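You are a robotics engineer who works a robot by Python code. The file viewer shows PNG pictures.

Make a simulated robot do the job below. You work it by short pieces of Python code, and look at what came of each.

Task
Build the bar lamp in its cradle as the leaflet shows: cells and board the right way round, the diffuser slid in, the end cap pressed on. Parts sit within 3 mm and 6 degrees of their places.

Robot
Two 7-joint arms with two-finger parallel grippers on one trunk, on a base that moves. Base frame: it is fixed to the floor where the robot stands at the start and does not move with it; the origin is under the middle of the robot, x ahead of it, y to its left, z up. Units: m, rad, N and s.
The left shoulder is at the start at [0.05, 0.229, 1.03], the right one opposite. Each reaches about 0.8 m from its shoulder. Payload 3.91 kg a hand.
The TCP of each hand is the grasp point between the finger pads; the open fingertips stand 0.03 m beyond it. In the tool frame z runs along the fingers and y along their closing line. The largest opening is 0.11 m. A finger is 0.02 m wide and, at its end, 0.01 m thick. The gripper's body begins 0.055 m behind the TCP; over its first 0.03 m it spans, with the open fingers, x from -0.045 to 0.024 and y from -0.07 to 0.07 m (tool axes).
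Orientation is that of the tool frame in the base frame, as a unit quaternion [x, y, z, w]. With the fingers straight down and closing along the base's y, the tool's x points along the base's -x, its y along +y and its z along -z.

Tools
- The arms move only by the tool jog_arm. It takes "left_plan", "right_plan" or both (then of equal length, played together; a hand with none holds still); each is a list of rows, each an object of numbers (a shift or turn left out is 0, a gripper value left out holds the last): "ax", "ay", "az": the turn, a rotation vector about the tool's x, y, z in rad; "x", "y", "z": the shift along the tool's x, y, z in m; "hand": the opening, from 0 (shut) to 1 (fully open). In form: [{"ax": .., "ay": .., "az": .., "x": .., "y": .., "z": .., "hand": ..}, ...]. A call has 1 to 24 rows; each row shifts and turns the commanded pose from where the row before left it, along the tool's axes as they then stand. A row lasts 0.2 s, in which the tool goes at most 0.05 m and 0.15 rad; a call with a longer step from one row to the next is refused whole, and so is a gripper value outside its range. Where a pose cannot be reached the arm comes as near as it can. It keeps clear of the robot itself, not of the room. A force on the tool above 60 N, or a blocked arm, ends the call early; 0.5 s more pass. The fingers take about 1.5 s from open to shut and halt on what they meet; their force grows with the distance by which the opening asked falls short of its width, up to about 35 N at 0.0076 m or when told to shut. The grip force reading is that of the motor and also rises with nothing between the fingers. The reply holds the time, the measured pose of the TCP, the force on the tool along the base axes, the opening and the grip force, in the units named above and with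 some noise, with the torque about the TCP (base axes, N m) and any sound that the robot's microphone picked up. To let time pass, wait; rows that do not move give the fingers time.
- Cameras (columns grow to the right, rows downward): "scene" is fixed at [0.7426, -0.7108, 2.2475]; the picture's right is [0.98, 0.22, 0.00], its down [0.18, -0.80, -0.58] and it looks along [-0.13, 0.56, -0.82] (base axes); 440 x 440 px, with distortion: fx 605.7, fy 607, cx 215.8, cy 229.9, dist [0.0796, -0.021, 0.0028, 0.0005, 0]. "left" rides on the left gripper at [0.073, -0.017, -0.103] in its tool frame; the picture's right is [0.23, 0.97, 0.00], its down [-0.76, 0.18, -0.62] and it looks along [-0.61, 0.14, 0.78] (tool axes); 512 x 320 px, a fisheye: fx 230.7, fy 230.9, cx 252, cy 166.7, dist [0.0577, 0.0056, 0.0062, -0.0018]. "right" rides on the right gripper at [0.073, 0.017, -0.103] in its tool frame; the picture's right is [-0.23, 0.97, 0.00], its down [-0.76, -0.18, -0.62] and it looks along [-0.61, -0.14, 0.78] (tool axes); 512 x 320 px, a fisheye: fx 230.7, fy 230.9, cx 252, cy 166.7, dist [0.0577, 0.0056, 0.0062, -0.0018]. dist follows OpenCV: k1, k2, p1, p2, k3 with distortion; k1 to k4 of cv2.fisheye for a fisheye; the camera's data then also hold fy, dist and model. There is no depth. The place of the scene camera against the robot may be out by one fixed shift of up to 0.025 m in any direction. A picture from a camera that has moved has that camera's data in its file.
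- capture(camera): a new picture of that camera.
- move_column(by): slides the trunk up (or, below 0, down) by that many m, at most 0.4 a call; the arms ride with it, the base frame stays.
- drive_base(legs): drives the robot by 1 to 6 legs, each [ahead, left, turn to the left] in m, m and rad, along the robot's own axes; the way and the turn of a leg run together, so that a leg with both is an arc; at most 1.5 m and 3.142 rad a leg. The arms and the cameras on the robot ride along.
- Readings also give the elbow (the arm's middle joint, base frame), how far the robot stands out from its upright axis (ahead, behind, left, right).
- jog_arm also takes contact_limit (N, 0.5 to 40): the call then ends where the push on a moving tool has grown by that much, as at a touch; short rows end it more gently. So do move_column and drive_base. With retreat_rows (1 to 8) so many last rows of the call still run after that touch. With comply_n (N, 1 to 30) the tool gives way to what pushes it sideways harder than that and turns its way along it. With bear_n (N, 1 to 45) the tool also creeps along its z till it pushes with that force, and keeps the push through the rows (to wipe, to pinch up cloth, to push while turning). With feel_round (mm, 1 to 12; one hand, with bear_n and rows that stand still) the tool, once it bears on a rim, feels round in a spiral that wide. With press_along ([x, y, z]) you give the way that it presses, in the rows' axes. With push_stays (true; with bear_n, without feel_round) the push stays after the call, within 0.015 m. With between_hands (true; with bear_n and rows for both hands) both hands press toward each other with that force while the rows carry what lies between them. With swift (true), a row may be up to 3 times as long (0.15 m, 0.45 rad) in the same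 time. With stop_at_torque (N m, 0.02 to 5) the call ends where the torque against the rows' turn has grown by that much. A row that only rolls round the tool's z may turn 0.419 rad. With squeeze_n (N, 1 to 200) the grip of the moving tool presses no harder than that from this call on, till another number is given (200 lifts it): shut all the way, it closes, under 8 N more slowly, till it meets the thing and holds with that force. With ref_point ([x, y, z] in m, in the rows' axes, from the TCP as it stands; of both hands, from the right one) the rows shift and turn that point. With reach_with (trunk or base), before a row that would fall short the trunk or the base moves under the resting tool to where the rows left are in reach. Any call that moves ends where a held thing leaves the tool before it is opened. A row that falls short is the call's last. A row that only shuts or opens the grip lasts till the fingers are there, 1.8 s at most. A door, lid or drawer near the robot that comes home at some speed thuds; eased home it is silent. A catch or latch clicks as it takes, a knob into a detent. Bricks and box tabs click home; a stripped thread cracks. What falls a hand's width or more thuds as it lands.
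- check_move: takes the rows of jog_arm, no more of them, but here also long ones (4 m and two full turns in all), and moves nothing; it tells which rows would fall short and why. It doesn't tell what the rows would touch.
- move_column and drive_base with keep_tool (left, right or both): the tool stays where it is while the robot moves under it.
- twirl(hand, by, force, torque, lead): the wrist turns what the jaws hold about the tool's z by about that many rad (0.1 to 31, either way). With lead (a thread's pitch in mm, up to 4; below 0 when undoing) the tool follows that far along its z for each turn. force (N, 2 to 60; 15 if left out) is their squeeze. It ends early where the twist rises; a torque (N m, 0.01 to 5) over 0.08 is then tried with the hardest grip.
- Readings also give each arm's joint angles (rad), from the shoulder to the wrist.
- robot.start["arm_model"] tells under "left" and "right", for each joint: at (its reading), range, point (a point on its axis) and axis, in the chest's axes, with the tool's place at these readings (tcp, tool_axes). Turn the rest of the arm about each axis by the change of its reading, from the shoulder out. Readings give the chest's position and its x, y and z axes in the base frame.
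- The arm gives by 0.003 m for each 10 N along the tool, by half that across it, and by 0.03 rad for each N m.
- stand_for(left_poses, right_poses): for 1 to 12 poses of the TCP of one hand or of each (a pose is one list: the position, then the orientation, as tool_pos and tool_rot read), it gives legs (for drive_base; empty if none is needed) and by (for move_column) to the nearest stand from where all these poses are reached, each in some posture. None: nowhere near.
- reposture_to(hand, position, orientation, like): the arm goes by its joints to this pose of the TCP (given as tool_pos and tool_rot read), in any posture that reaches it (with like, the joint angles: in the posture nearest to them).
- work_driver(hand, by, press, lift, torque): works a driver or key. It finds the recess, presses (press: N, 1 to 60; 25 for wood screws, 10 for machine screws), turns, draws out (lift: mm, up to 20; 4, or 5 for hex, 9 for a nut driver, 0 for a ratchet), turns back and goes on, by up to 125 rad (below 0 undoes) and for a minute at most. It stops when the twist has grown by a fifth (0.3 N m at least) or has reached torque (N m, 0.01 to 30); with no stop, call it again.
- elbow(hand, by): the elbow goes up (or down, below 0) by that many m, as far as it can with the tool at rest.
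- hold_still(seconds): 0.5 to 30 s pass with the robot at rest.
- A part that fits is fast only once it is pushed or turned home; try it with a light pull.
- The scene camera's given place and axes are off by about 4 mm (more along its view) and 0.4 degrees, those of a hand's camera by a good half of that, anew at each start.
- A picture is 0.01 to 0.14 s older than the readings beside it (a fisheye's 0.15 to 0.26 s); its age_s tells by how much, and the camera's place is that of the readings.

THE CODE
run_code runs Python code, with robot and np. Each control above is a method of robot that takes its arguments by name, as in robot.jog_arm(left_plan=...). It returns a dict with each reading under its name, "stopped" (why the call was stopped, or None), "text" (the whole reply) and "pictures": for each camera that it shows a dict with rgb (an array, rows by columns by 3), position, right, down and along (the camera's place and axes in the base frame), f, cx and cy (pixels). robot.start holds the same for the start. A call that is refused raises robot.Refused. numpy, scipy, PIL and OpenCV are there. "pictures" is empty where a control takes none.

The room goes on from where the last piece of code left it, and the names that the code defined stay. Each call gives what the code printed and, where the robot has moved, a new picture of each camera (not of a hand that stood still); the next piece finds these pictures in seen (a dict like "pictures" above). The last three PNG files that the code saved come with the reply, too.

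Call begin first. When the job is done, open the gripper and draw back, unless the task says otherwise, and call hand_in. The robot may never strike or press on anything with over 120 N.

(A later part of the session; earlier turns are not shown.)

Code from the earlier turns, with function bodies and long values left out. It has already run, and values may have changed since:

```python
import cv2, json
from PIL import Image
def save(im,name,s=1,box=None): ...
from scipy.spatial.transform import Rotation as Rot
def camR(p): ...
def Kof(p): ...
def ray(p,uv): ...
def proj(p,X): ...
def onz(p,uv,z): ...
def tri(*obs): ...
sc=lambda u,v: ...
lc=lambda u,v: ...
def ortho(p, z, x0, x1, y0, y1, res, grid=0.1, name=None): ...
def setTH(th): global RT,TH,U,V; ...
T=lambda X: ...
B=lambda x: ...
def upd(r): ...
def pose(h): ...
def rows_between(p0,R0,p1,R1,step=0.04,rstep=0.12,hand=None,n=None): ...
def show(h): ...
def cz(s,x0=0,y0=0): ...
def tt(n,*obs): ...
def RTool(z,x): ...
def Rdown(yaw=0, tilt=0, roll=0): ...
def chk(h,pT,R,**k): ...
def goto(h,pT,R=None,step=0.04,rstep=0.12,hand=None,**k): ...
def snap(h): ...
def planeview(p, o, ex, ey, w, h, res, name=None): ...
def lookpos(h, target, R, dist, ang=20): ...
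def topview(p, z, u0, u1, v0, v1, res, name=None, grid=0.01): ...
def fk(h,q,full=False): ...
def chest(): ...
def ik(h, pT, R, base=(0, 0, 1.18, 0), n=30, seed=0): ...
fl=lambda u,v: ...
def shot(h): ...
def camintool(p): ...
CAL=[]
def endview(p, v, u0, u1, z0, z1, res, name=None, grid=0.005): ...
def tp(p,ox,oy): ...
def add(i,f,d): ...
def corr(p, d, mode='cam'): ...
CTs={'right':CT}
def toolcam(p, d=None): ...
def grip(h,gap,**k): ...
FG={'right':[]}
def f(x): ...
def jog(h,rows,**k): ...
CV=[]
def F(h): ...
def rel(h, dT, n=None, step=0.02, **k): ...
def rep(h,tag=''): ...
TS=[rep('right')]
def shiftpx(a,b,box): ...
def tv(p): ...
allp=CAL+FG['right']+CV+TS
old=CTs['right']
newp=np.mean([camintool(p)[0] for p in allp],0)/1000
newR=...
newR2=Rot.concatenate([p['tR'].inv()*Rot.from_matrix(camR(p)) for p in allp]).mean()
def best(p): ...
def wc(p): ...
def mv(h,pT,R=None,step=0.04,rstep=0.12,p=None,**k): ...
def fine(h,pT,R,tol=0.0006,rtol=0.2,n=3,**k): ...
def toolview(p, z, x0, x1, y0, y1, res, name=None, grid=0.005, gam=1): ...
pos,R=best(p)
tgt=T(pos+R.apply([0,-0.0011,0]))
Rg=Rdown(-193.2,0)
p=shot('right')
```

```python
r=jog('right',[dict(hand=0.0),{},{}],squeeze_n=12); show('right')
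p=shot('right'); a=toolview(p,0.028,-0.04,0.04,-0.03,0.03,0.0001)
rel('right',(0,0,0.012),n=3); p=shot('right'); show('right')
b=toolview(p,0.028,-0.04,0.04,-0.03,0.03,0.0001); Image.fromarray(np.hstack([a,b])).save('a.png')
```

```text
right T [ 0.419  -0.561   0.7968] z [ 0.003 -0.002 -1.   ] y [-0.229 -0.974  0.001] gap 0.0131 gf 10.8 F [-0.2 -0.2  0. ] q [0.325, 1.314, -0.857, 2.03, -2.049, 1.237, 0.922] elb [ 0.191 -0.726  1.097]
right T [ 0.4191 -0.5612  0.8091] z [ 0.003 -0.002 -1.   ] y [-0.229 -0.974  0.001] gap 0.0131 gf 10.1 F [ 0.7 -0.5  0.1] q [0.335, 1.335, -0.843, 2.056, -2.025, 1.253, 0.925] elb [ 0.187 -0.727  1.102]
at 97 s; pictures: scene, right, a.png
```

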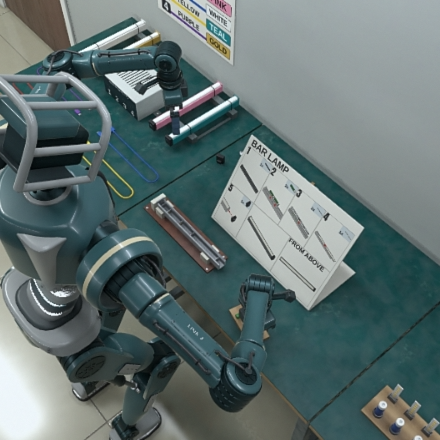

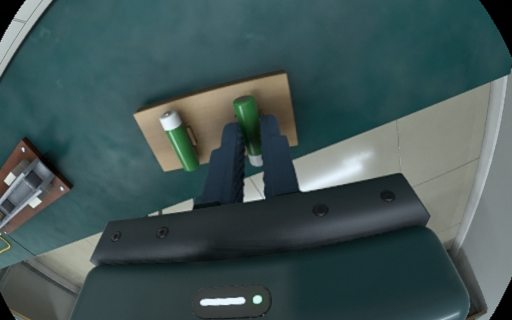

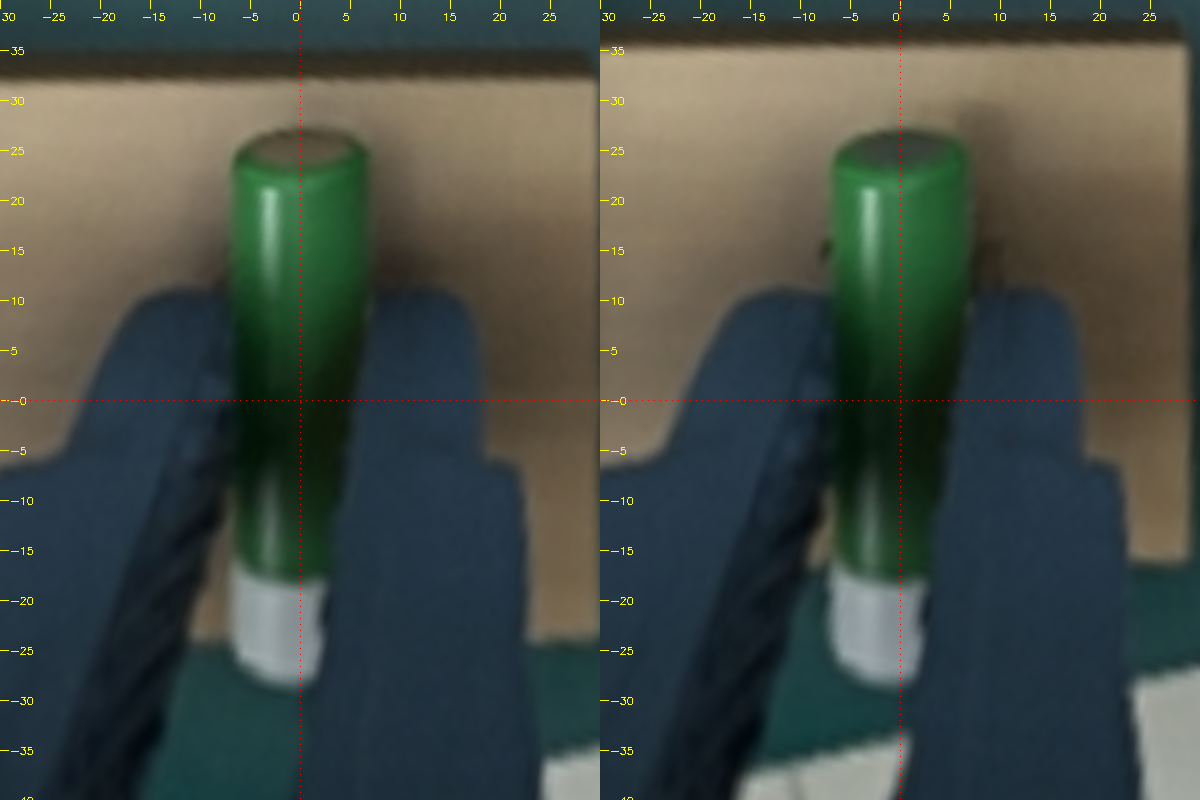

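```python
rel('right',(0,0,0.06),step=0.02)
mv('right',np.array((0.4813,-0.30,0.87)),Rdown(-90,0),step=0.03,rstep=0.1)
HV=[]
for v in (-0.23,-0.16):
    p=fine('right',(0.4813,v,0.84),Rdown(-90,0),n=1,step=0.02); HV.append(p); print(T(wc(p)['position']))
ims=[topview(wc(p),0.783,0.455,0.51,-0.24,-0.05,0.00014) for p in HV]
Image.fromarray(np.vstack(ims)).save('a.png'); show('right')
```

```text
STOPPED stopped in row 2 (right hand): the held thing left the tool; the commanded pose is now the measured one
['stopped in row 2 (right hand): the held thing left the tool; the commanded pose is now the measured one']
fine 1 [ 1.6 -0.3 -0.8] [-0.09 -0.21 -0.12] F [ 0.4 -0.1 -0.1]
[ 0.4999 -0.1549  0.9449]
fine 1 [-0.7 -1.1 -0.6] [ 0.15  0.29 -0.14] F [0.7 0.3 0. ]
[ 0.4985 -0.0861  0.9453]
right T [ 0.4799 -0.1612  0.8389] z [-0.005  0.003 -1.   ] y [ 1.    -0.003 -0.005] gap 0.0001 gf 2.6 F [0.7 0.3 0. ] q [0.937, 0.127, -1.33, 1.607, -2.196, 1.709, -0.213] elb [ 0.404 -0.45   0.999]
at 106 s; pictures: scene, right, a.png
```

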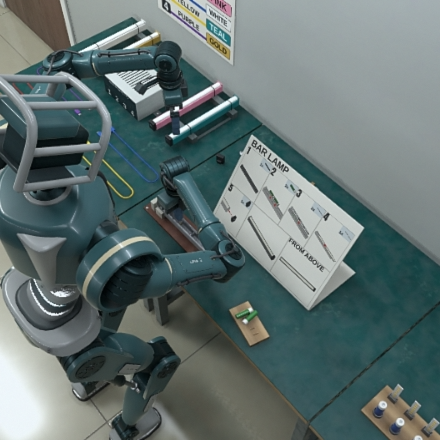

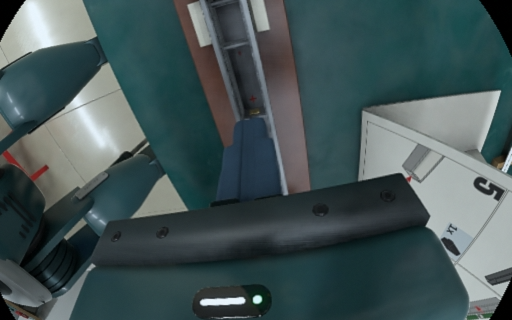

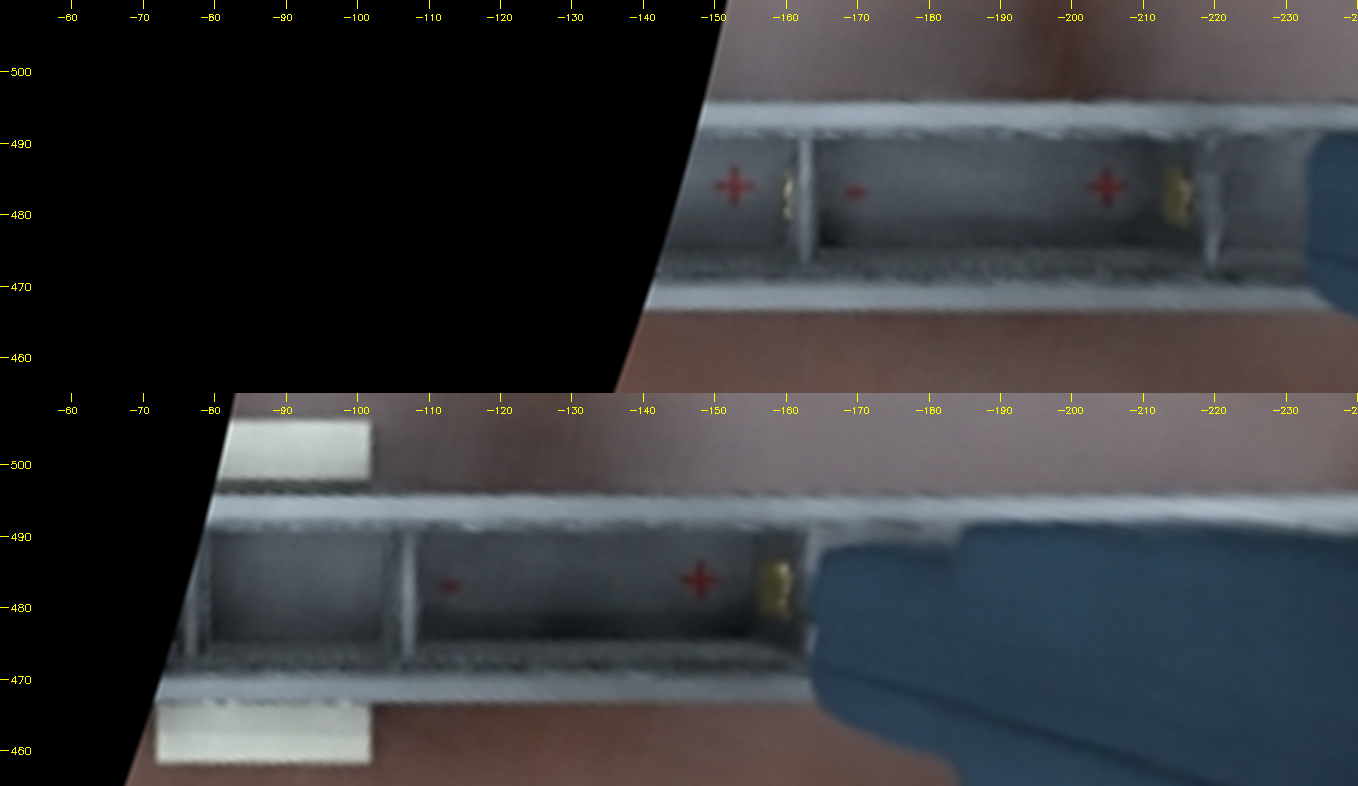

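```python
grip('right',0.07)
CV=[]
for pT,R in (((0.44,-0.50,0.85),Rdown(-90,0)),((0.43,-0.56,0.84),Rdown(-90,0)),((0.405,-0.52,0.84),Rdown(-180,0))):
    mv('right',np.array(pT),R); p=shot('right'); CV.append(p)
ims=[topview(wc(p),0.769,0.375,0.475,-0.58,-0.45,0.00016) for p in CV]
for i,im in enumerate(ims): Image.fromarray(im).save('c%d.png'%i)
print([T(wc(p)['position']) for p in CV])
```

```text
[array([ 0.4601, -0.4244,  0.9574]), array([ 0.4459, -0.4844,  0.9466]), array([ 0.48 , -0.538,  0.946])]
at 117 s; pictures: scene, right, c0.png, c1.png, c2.png
```

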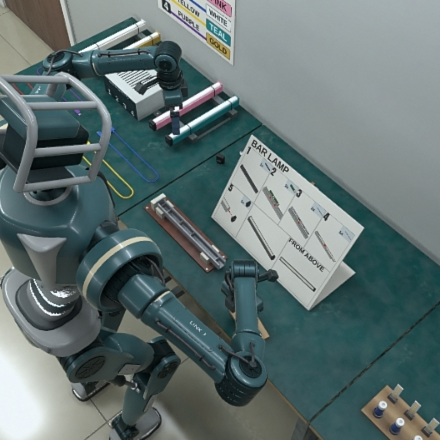

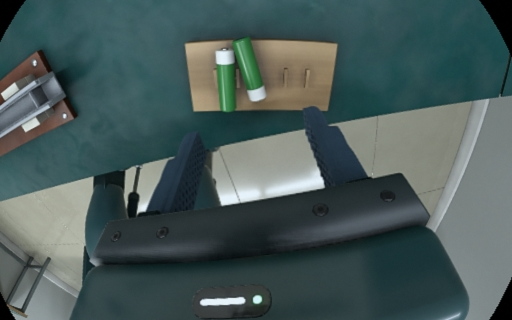

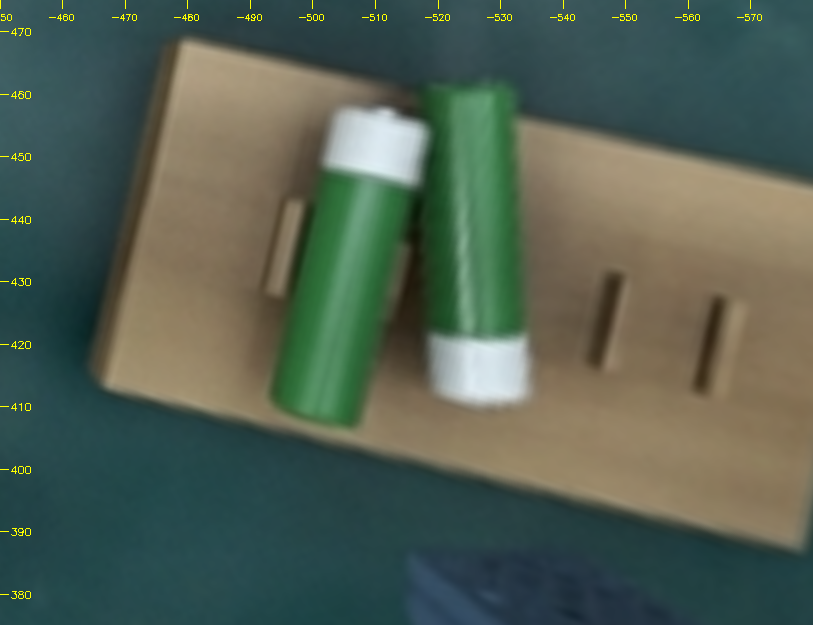

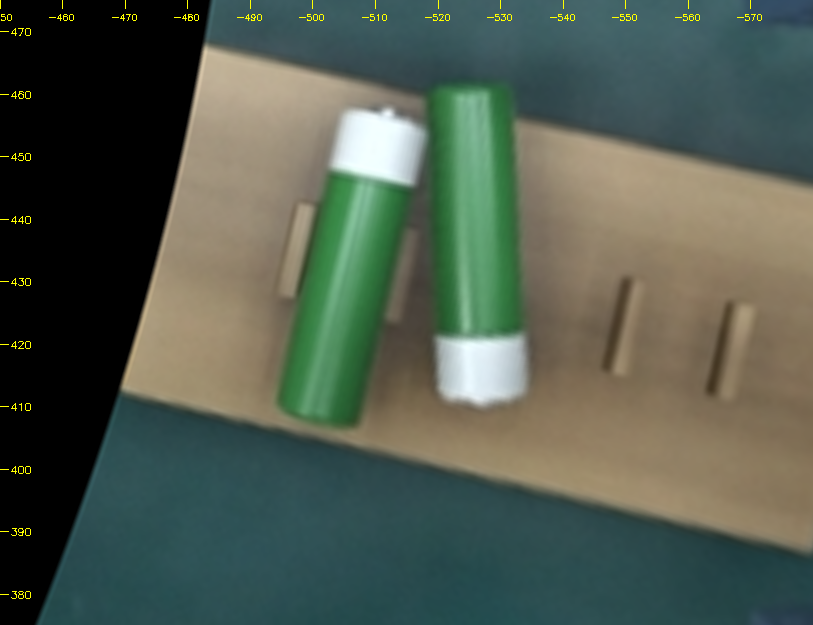

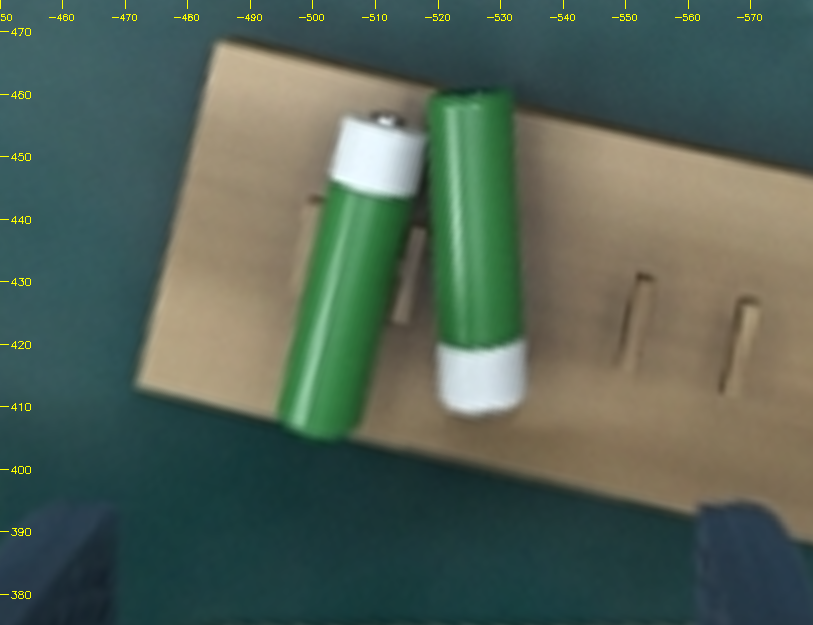

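```python
class Halt(Exception): pass
_j2=jog
def jog(h,rows,ok=False,**k):
    r=_j2(h,rows,**k)
    if r['stopped'] and not ok and 'as much as was asked' not in r['stopped']: raise Halt(r['stopped'])
    return r
grip('right',0.066)
Rg=Rdown(-88.3,0)
p=fine('right',(0.4357,-0.5275,0.812),Rg,n=2)
toolview(p,T(best(p)[0])[2]-0.769,-0.04,0.04,-0.05,0.05,0.0001,'a.png');
```

```text
fine 1 [ 0.3 -0.5  0.1] [ 0.11 -0.1  -0.05] F [-0.2 -0.   0.6]
at 122 s; pictures: scene, right, a.png
```

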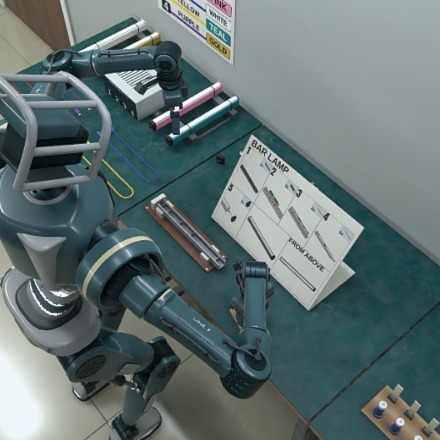

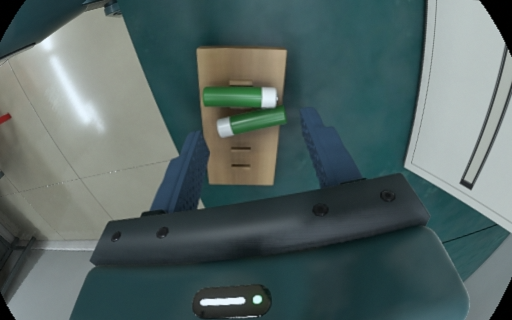

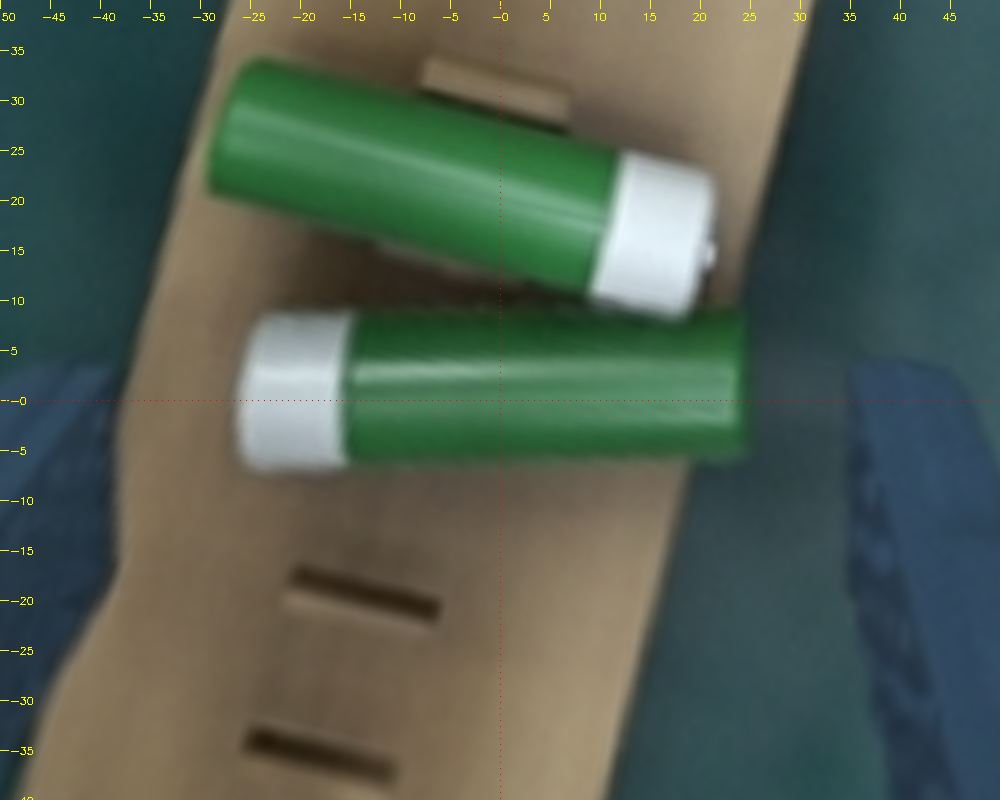

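```python
pos,R=best(p); tgt=T(pos+R.apply([0.0008,-0.0005,0]))
mv('right',np.array((tgt[0],tgt[1],0.800)),Rg,step=0.006,p=p)
mv('right',np.array((tgt[0],tgt[1],0.7937)),Rg,step=0.002,contact_limit=3)
p=shot('right'); print(T(best(p)[0]),F('right'))
r=jog('right',[dict(hand=0.0),{},{}],squeeze_n=18); show('right')
p=shot('right'); a=toolview(p,0.025,-0.03,0.03,-0.045,0.045,0.00012)
rel('right',(0,-0.002,0.005),n=3); p=shot('right'); show('right')
b=toolview(p,0.025,-0.03,0.03,-0.045,0.045,0.00012)
upd(robot.hold_still(seconds=6)); p=shot('right'); show('right')
c=toolview(p,0.025,-0.03,0.03,-0.045,0.045,0.00012)
Image.fromarray(np.vstack([a,b,c])).save('a.png')
```

```text
[ 0.435  -0.5264  0.795 ] [-0.3808 -0.6595  0.7   ]
right T [ 0.4341 -0.5258  0.7941] z [-0.005 -0.004 -1.   ] y [ 0.999  0.033 -0.005] gap 0.0496 gf 16.3 F [ 0.2 -0.2  0.4] q [0.644, 1.234, -1.189, 2.014, -2.058, 1.251, -0.803] elb [ 0.229 -0.716  1.09 ]
right T [ 0.4352 -0.5278  0.7985] z [-0.005 -0.004 -1.   ] y [ 0.999  0.033 -0.005] gap 0.0496 gf 16.7 F [ 0.5 -0.4  0.3] q [0.648, 1.244, -1.183, 2.021, -2.047, 1.257, -0.806] elb [ 0.222 -0.718  1.089]
right T [ 0.4351 -0.5277  0.7984] z [-0.005 -0.004 -1.   ] y [ 0.999  0.033 -0.005] gap 0.0496 gf 16.3 F [ 0.1  0.4 -0.9] q [0.648, 1.244, -1.183, 2.021, -2.047, 1.257, -0.806] elb [ 0.222 -0.718  1.089]
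at 135 s; pictures: scene, right, a.png
```

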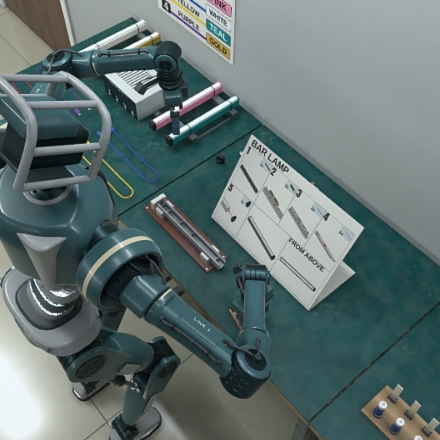

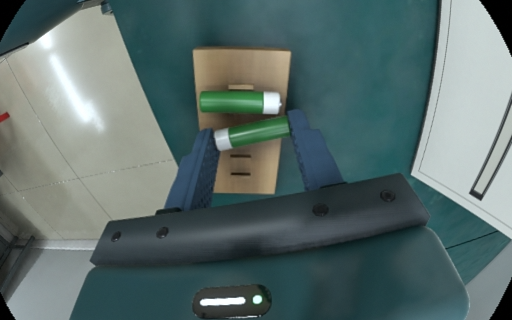

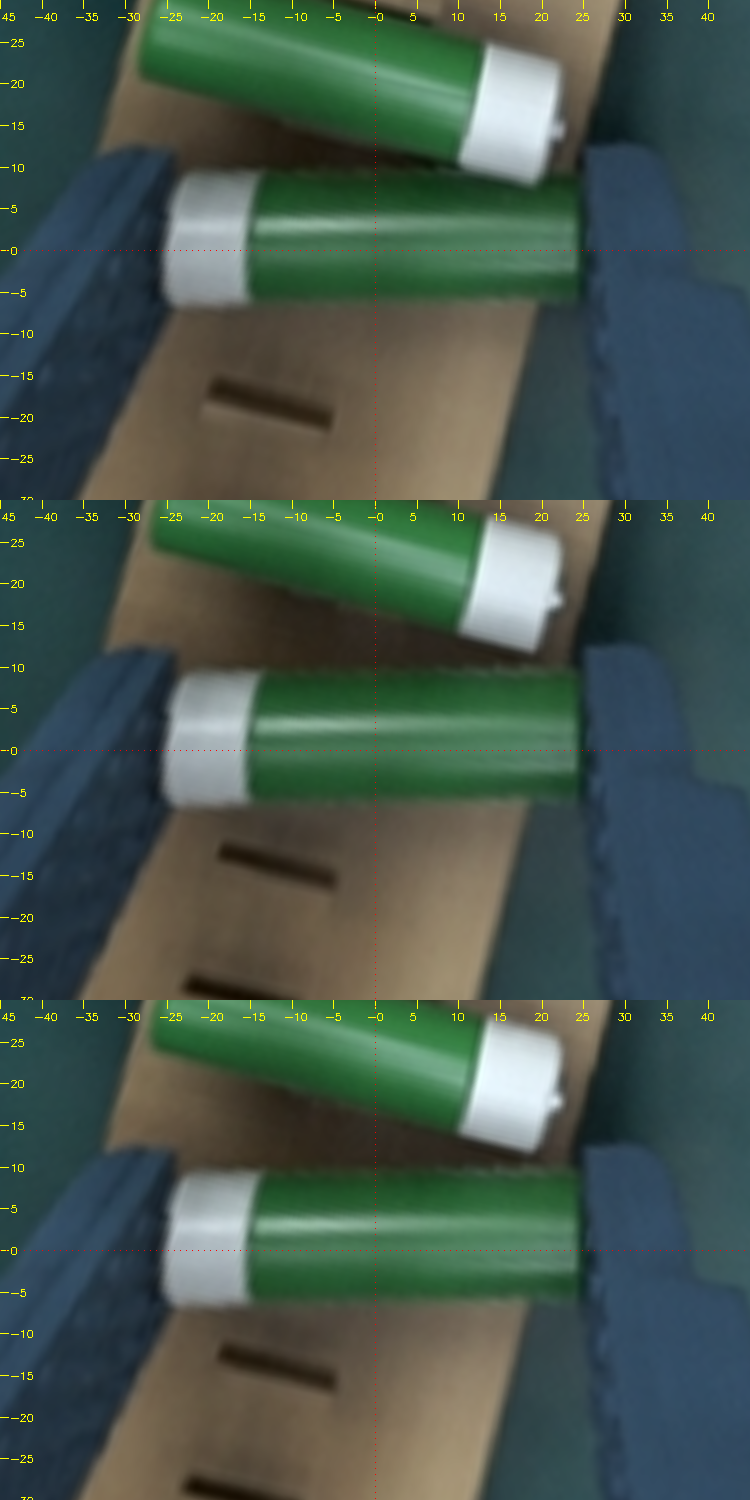

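```python
rel('right',(0,0,0.025),step=0.008)
mv('right',np.array((0.47,-0.44,0.83)),Rdown(-45,0),step=0.015,rstep=0.06)
mv('right',np.array((0.4826,-0.39,0.842)),Rdown(0,0),step=0.015,rstep=0.06); show('right')
mv('right',np.array((0.4826,-0.135,0.842)),Rdown(0,0),step=0.02)
p=fine('right',(0.4826,-0.135,0.838),Rdown(0,0),n=2,step=0.01); show('right')
z=T(best(p)[0])[2]
a=toolview(p,z-0.783,-0.035,0.035,-0.1,0.08,0.00013); b=toolview(p,z-0.794,-0.035,0.035,-0.1,0.08,0.00013)
Image.fromarray(np.vstack([a,b])).save('a.png')
```

```text
right T [ 0.4809 -0.3899  0.8409] z [ 0.003  0.001 -1.   ] y [-0.001  1.     0.001] gap 0.0496 gf 17.1 F [-0.1  0.2 -0.9] q [0.969, 0.852, -1.353, 1.991, -2.026, 1.503, -2.033] elb [ 0.331 -0.65   1.061]
fine 2 [-0.2 -0.1 -0.1] [ 0.09 -0.14 -0.07] F [ 0.6 -0.4 -0.8]
right T [ 0.4821 -0.1356  0.8371] z [ 0.003  0.001 -1.   ] y [0.002 1.    0.001] gap 0.0496 gf 16.7 F [ 0.6 -0.4 -0.8] q [1.035, 0.061, -1.447, 1.524, -2.112, 1.62, -1.73] elb [ 0.418 -0.43   1.022]
at 149 s; pictures: scene, right, a.png
```

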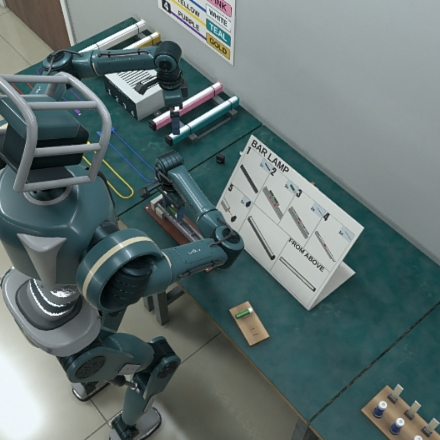

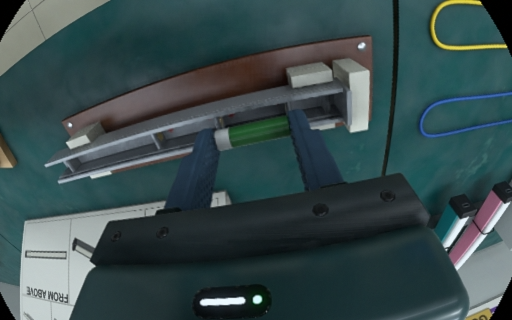

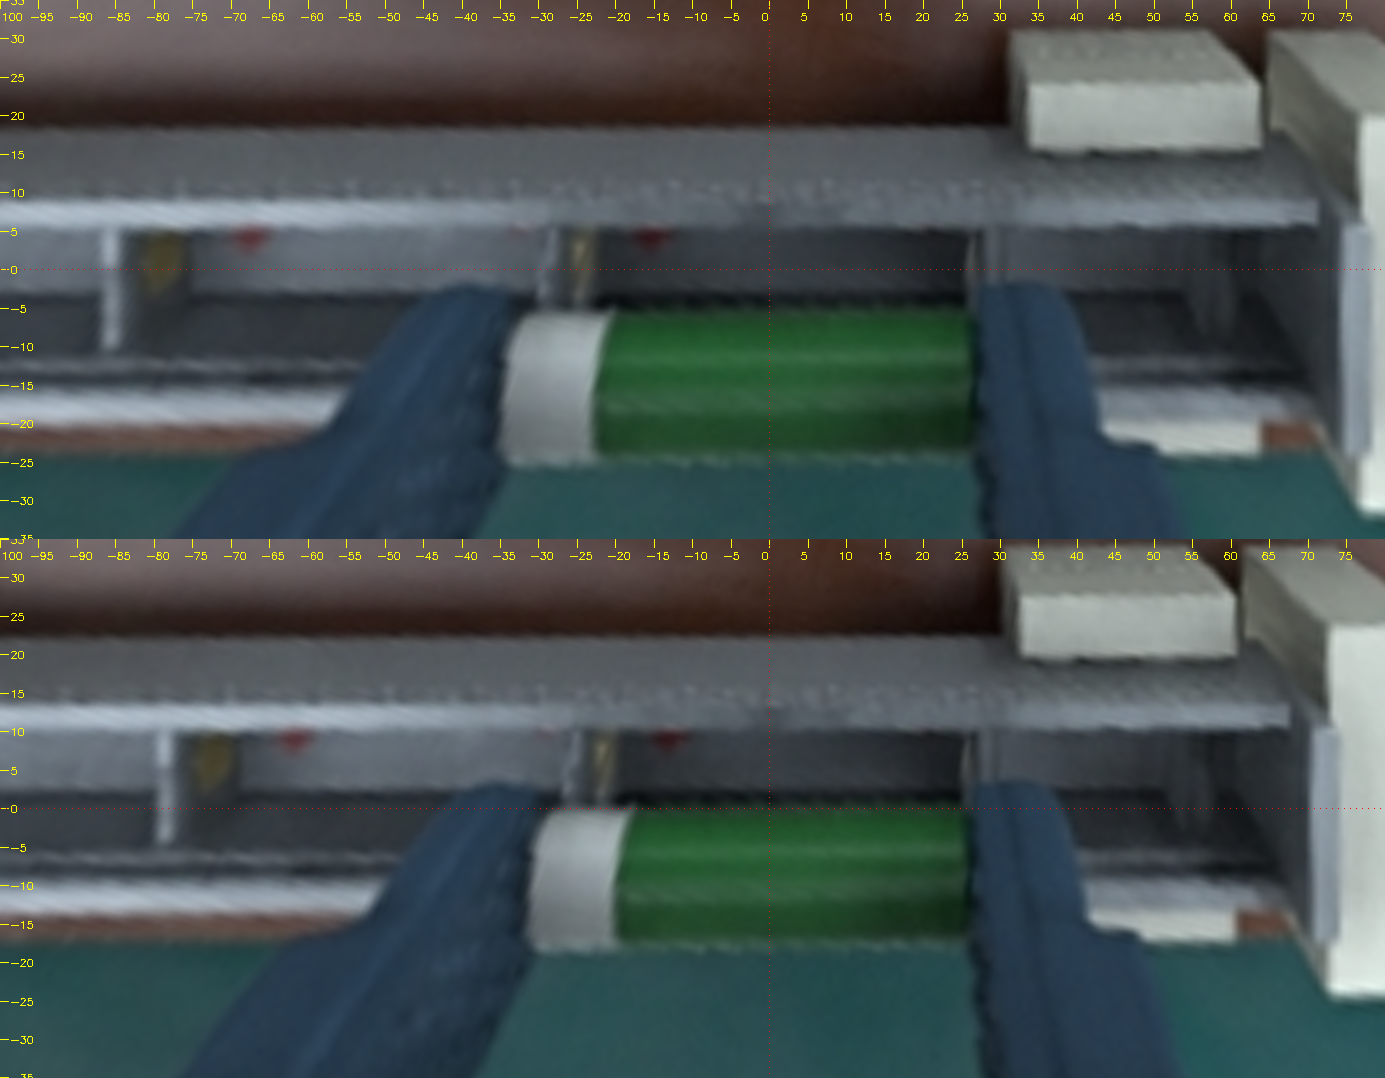

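```python
rel('right',(0.001,0,-0.008),n=4)
rel('right',(0,0,-0.005),n=5,contact_limit=2.5)
p=shot('right'); z=T(best(p)[0])[2]; print(T(best(p)[0]),F('right'))
a=toolview(p,z-0.783,-0.035,0.035,-0.1,0.08,0.00013,gam=0.7); b=toolview(p,z-0.794,-0.035,0.035,-0.1,0.08,0.00013,gam=0.7)
Image.fromarray(np.vstack([a,b])).save('a.png')
```

```text
[ 0.4827 -0.1353  0.8241] [-0.2995  0.4004 -0.2   ]
at 152 s; pictures: scene, right, a.png
```

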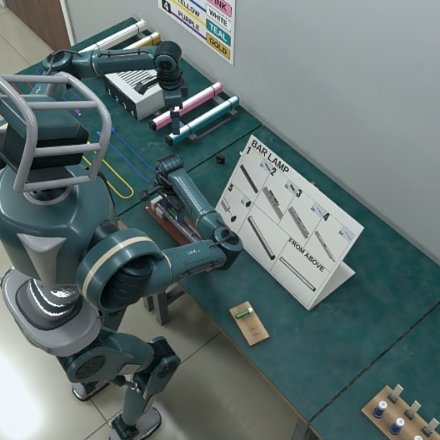

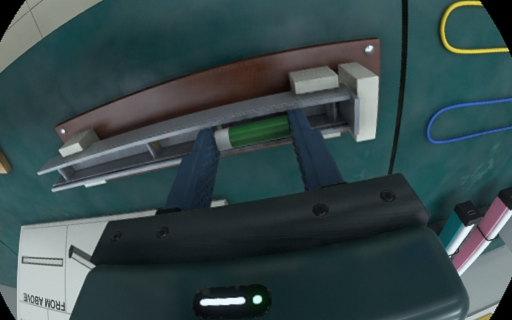

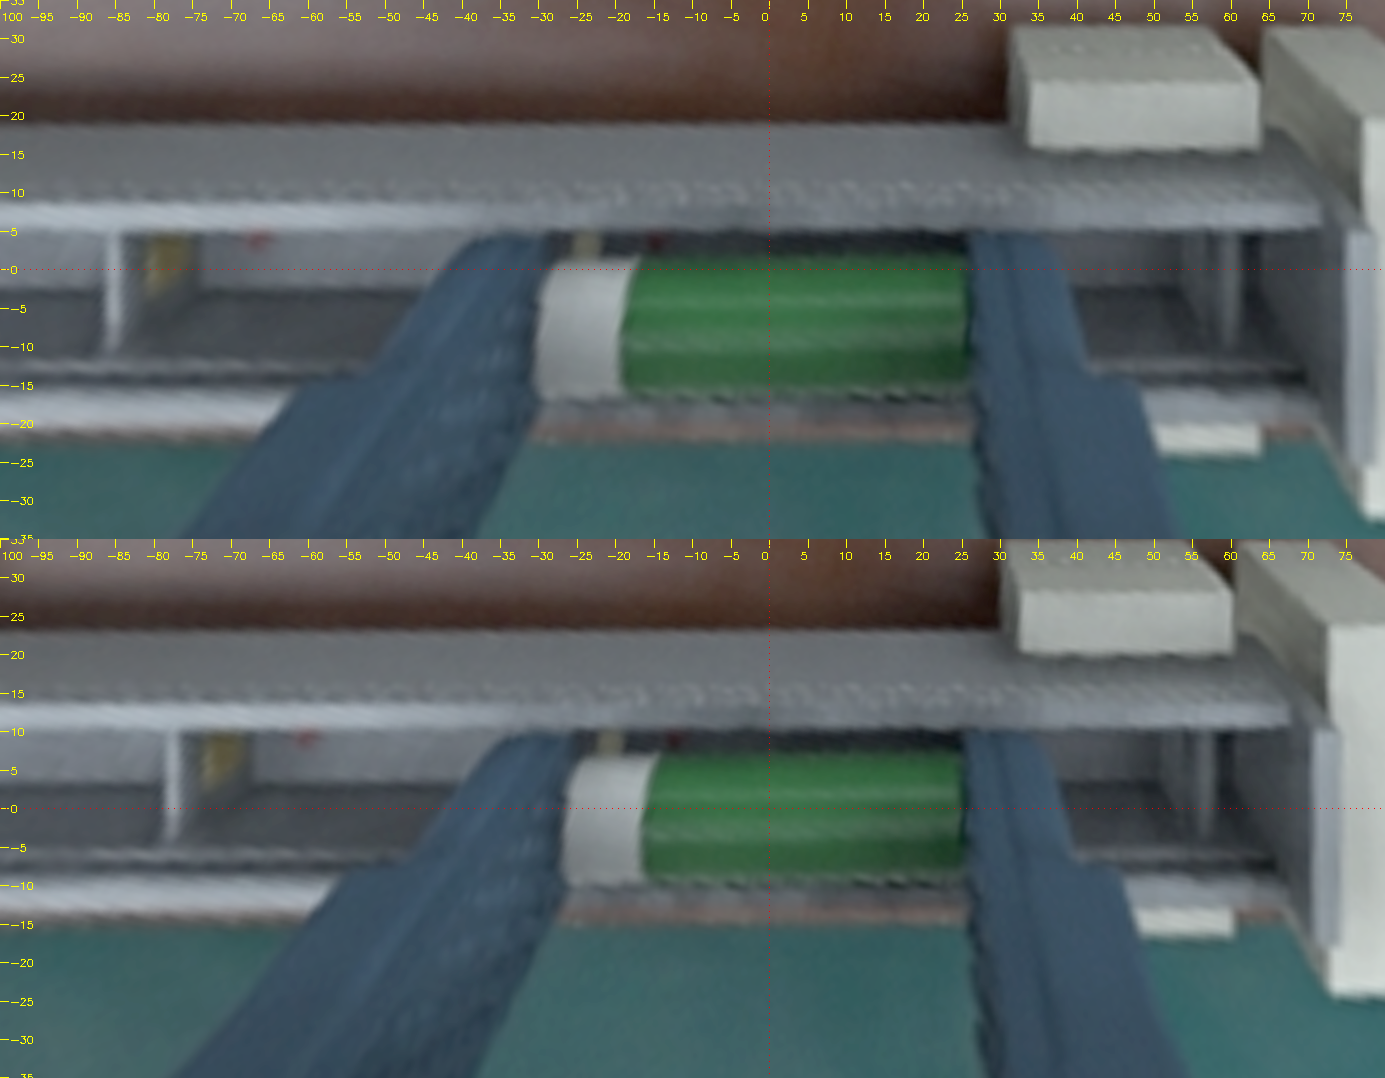

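```python
rel('right',(0.0006,0,-0.001),n=2,contact_limit=2.5)
r=jog('right',[dict(hand=0.058/0.11),{},{}],ok=True); show('right')
rel('right',(0,0,0.02),n=3)
mv('right',np.array((0.525,-0.15,0.845)),Rdown(0,0)); p=shot('right')
topview(wc(p),0.779,0.45,0.515,-0.24,-0.05,0.00014,'a.png');
```

```text
STOPPED stopped in row 2 (right hand): the force on the tool changed by as much as was asked; the commanded pose now lies on the row's line, as far along as the tool got
["stopped in row 2 (right hand): the force on the tool changed by as much as was asked; the commanded pose now lies on the row's line, as far along as the tool got"]
right T [ 0.4821 -0.1355  0.8239] z [ 0.004 -0.    -1.   ] y [0.002 1.    0.   ] gap 0.0573 gf 0.0 F [ 0.5 -0.8 -0.2] q [1.021, 0.061, -1.464, 1.501, -2.126, 1.592, -1.738] elb [ 0.414 -0.429  1.017]
at 157 s; pictures: scene, right, a.png
```

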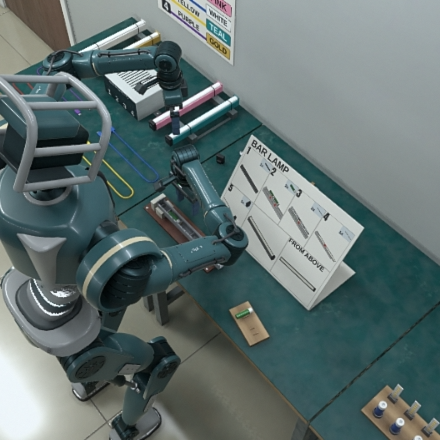

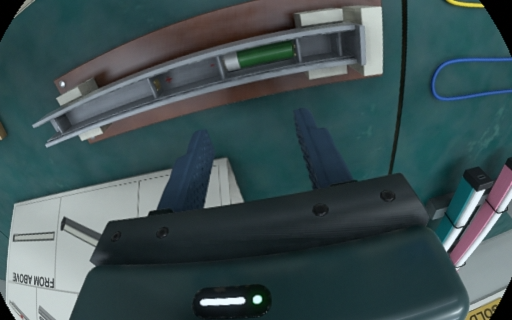

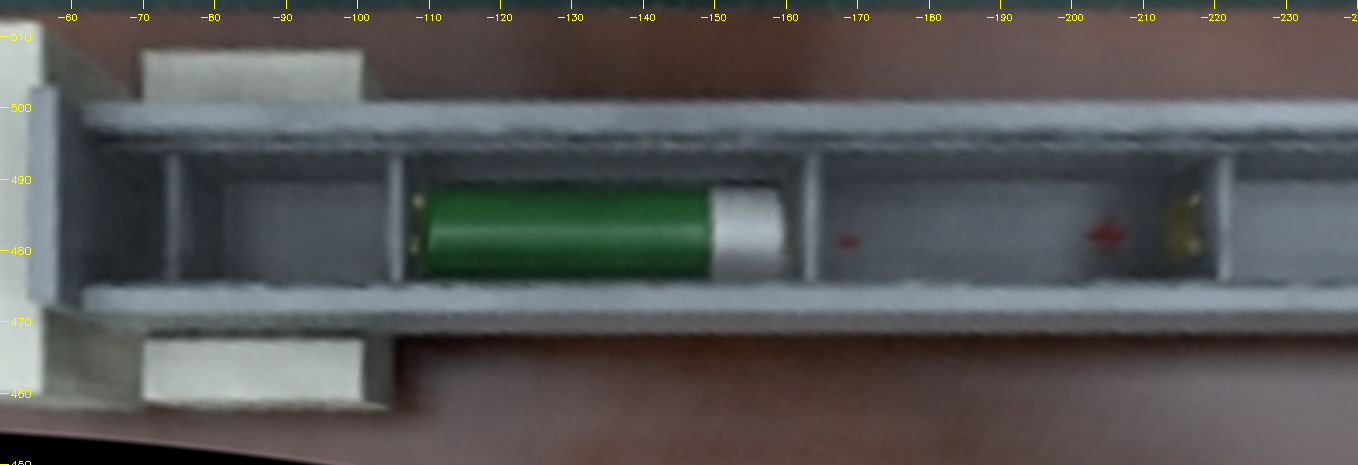

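```python
grip('right',0.066)
mv('right',np.array((0.46,-0.40,0.86)),Rdown(-60,0))
Rg=Rdown(-102,0)
mv('right',np.array((0.4315,-0.5055,0.84)),Rg)
p=fine('right',(0.4315,-0.5055,0.812),Rg,n=2,step=0.015)
toolview(p,T(best(p)[0])[2]-0.769,-0.03,0.03,-0.05,0.05,0.0001,'a.png');
```

```text
fine 2 [-1.6 -1.   0.6] [-0.09 -0.04 -0.16] F [ 0.4 -0.2  0.4]
at 166 s; pictures: scene, right, a.png
```

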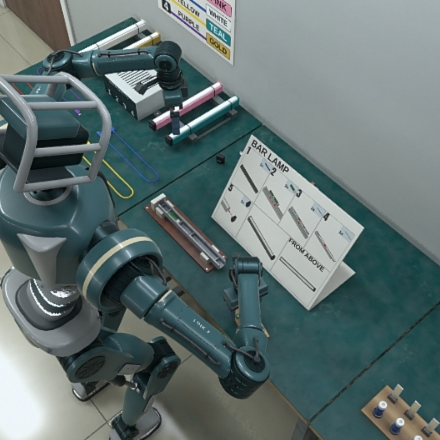

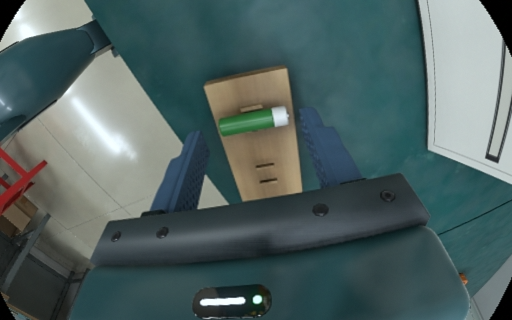

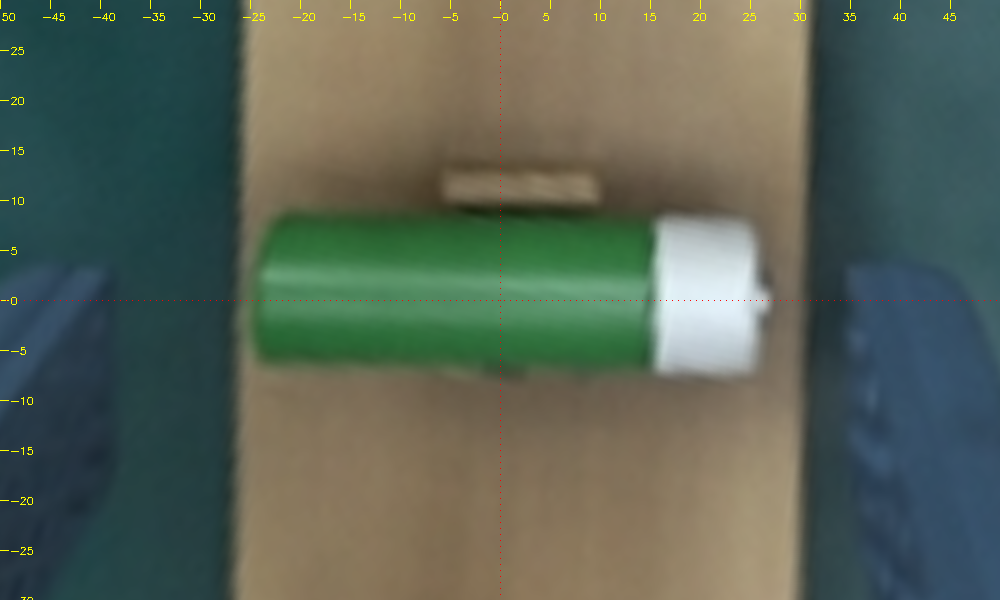

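```python
Rg=Rdown(-103,0)
pos,R=best(p); tgt=T(pos+R.apply([0.0009,0.0012,0]))
mv('right',np.array((tgt[0],tgt[1],0.800)),Rg,step=0.006,p=p)
mv('right',np.array((tgt[0],tgt[1],0.7937)),Rg,step=0.002,contact_limit=3)
p=shot('right'); print(T(best(p)[0]),F('right'))
r=jog('right',[dict(hand=0.0),{},{}],squeeze_n=18); show('right')
p=shot('right'); a=toolview(p,0.025,-0.025,0.025,-0.045,0.045,0.00012)
rel('right',(0,0,0.006),n=3); upd(robot.hold_still(seconds=3)); p=shot('right'); show('right')
b=toolview(p,0.025,-0.025,0.025,-0.045,0.045,0.00012)
Image.fromarray(np.vstack([a,b])).save('a.png')
```

```text
[ 0.4321 -0.5058  0.7925] [ 0.2592 -0.6803  0.5   ]
right T [ 0.4309 -0.5052  0.7917] z [ 0.002 -0.002 -1.   ] y [ 0.974 -0.227  0.003] gap 0.0497 gf 16.0 F [-0.5 -0.5  0.6] q [0.564, 1.182, -1.101, 2.047, -2.108, 1.309, -0.496] elb [ 0.228 -0.71   1.07 ]
right T [ 0.4316 -0.5061  0.7986] z [ 0.002 -0.002 -1.   ] y [ 0.974 -0.227  0.003] gap 0.0497 gf 16.2 F [0.1 0.5 0.1] q [0.571, 1.19, -1.094, 2.061, -2.098, 1.321, -0.492] elb [ 0.228 -0.711  1.072]
at 175 s; pictures: scene, right, a.png
```

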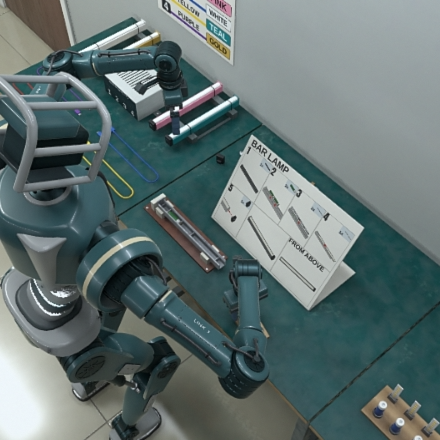

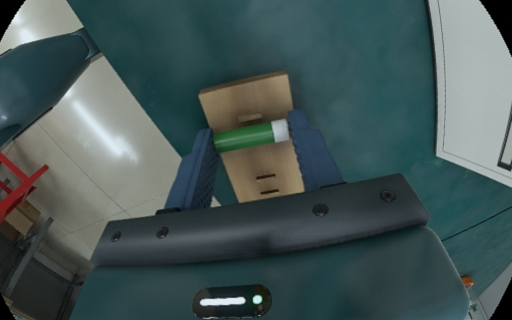

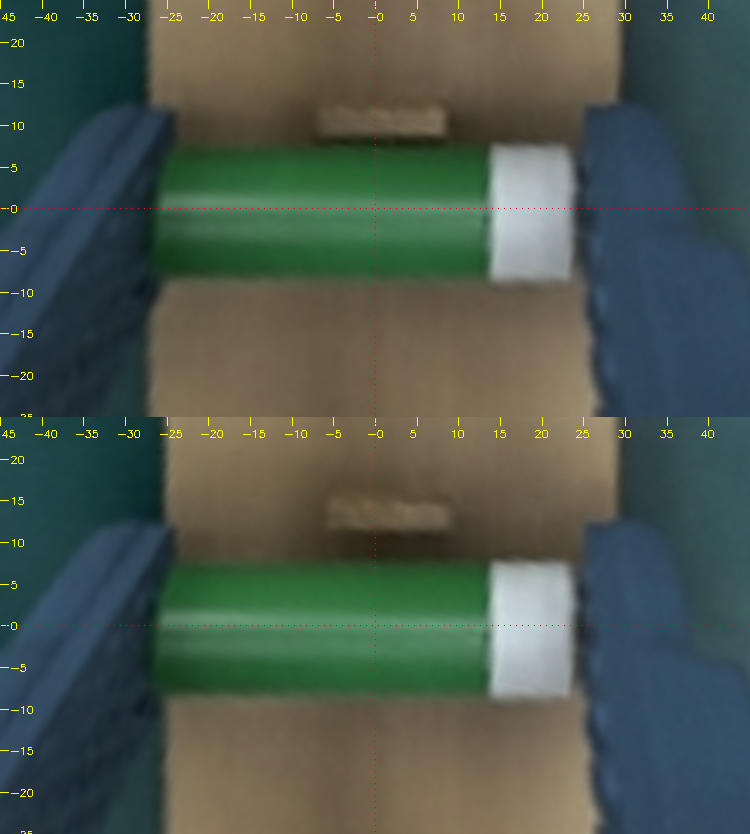

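```python
rel('right',(0,0,0.025),step=0.008)
mv('right',np.array((0.465,-0.44,0.83)),Rdown(-140,0),step=0.015,rstep=0.06)
mv('right',np.array((0.481,-0.39,0.842)),Rdown(-180,0),step=0.015,rstep=0.06); show('right')
chk('right',(0.481,-0.1915,0.825),Rdown(-180,0))
mv('right',np.array((0.481,-0.1915,0.842)),Rdown(-180,0),step=0.02)
p=fine('right',(0.481,-0.1915,0.838),Rdown(-180,0),n=2,step=0.01); show('right')
z=T(best(p)[0])[2]
a=toolview(p,z-0.783,-0.035,0.035,-0.1,0.08,0.00013,gam=0.7); b=toolview(p,z-0.794,-0.035,0.035,-0.1,0.08,0.00013,gam=0.7)
Image.fromarray(np.vstack([a,b])).save('a.png')
```

```text
right T [ 0.4815 -0.3884  0.8418] z [-0.001 -0.002 -1.   ] y [-0.002 -1.     0.002] gap 0.0497 gf 16.4 F [ 0.1 -0.  -0.4] q [0.649, 0.744, -0.944, 1.99, -2.187, 1.737, 0.984] elb [ 0.304 -0.629  0.992]
every row is in reach
fine 2 [ 0.1 -0.9  1. ] [-0.04 -0.01 -0.06] F [-0.6 -0.1 -0.2]
right T [ 0.481  -0.1908  0.8388] z [-0.001 -0.002 -1.   ] y [ 0.001 -1.     0.002] gap 0.0497 gf 16.9 F [-0.6 -0.1 -0.2] q [0.857, 0.199, -1.239, 1.689, -2.26, 1.772, 1.3] elb [ 0.386 -0.472  0.982]
at 188 s; pictures: scene, right, a.png
```

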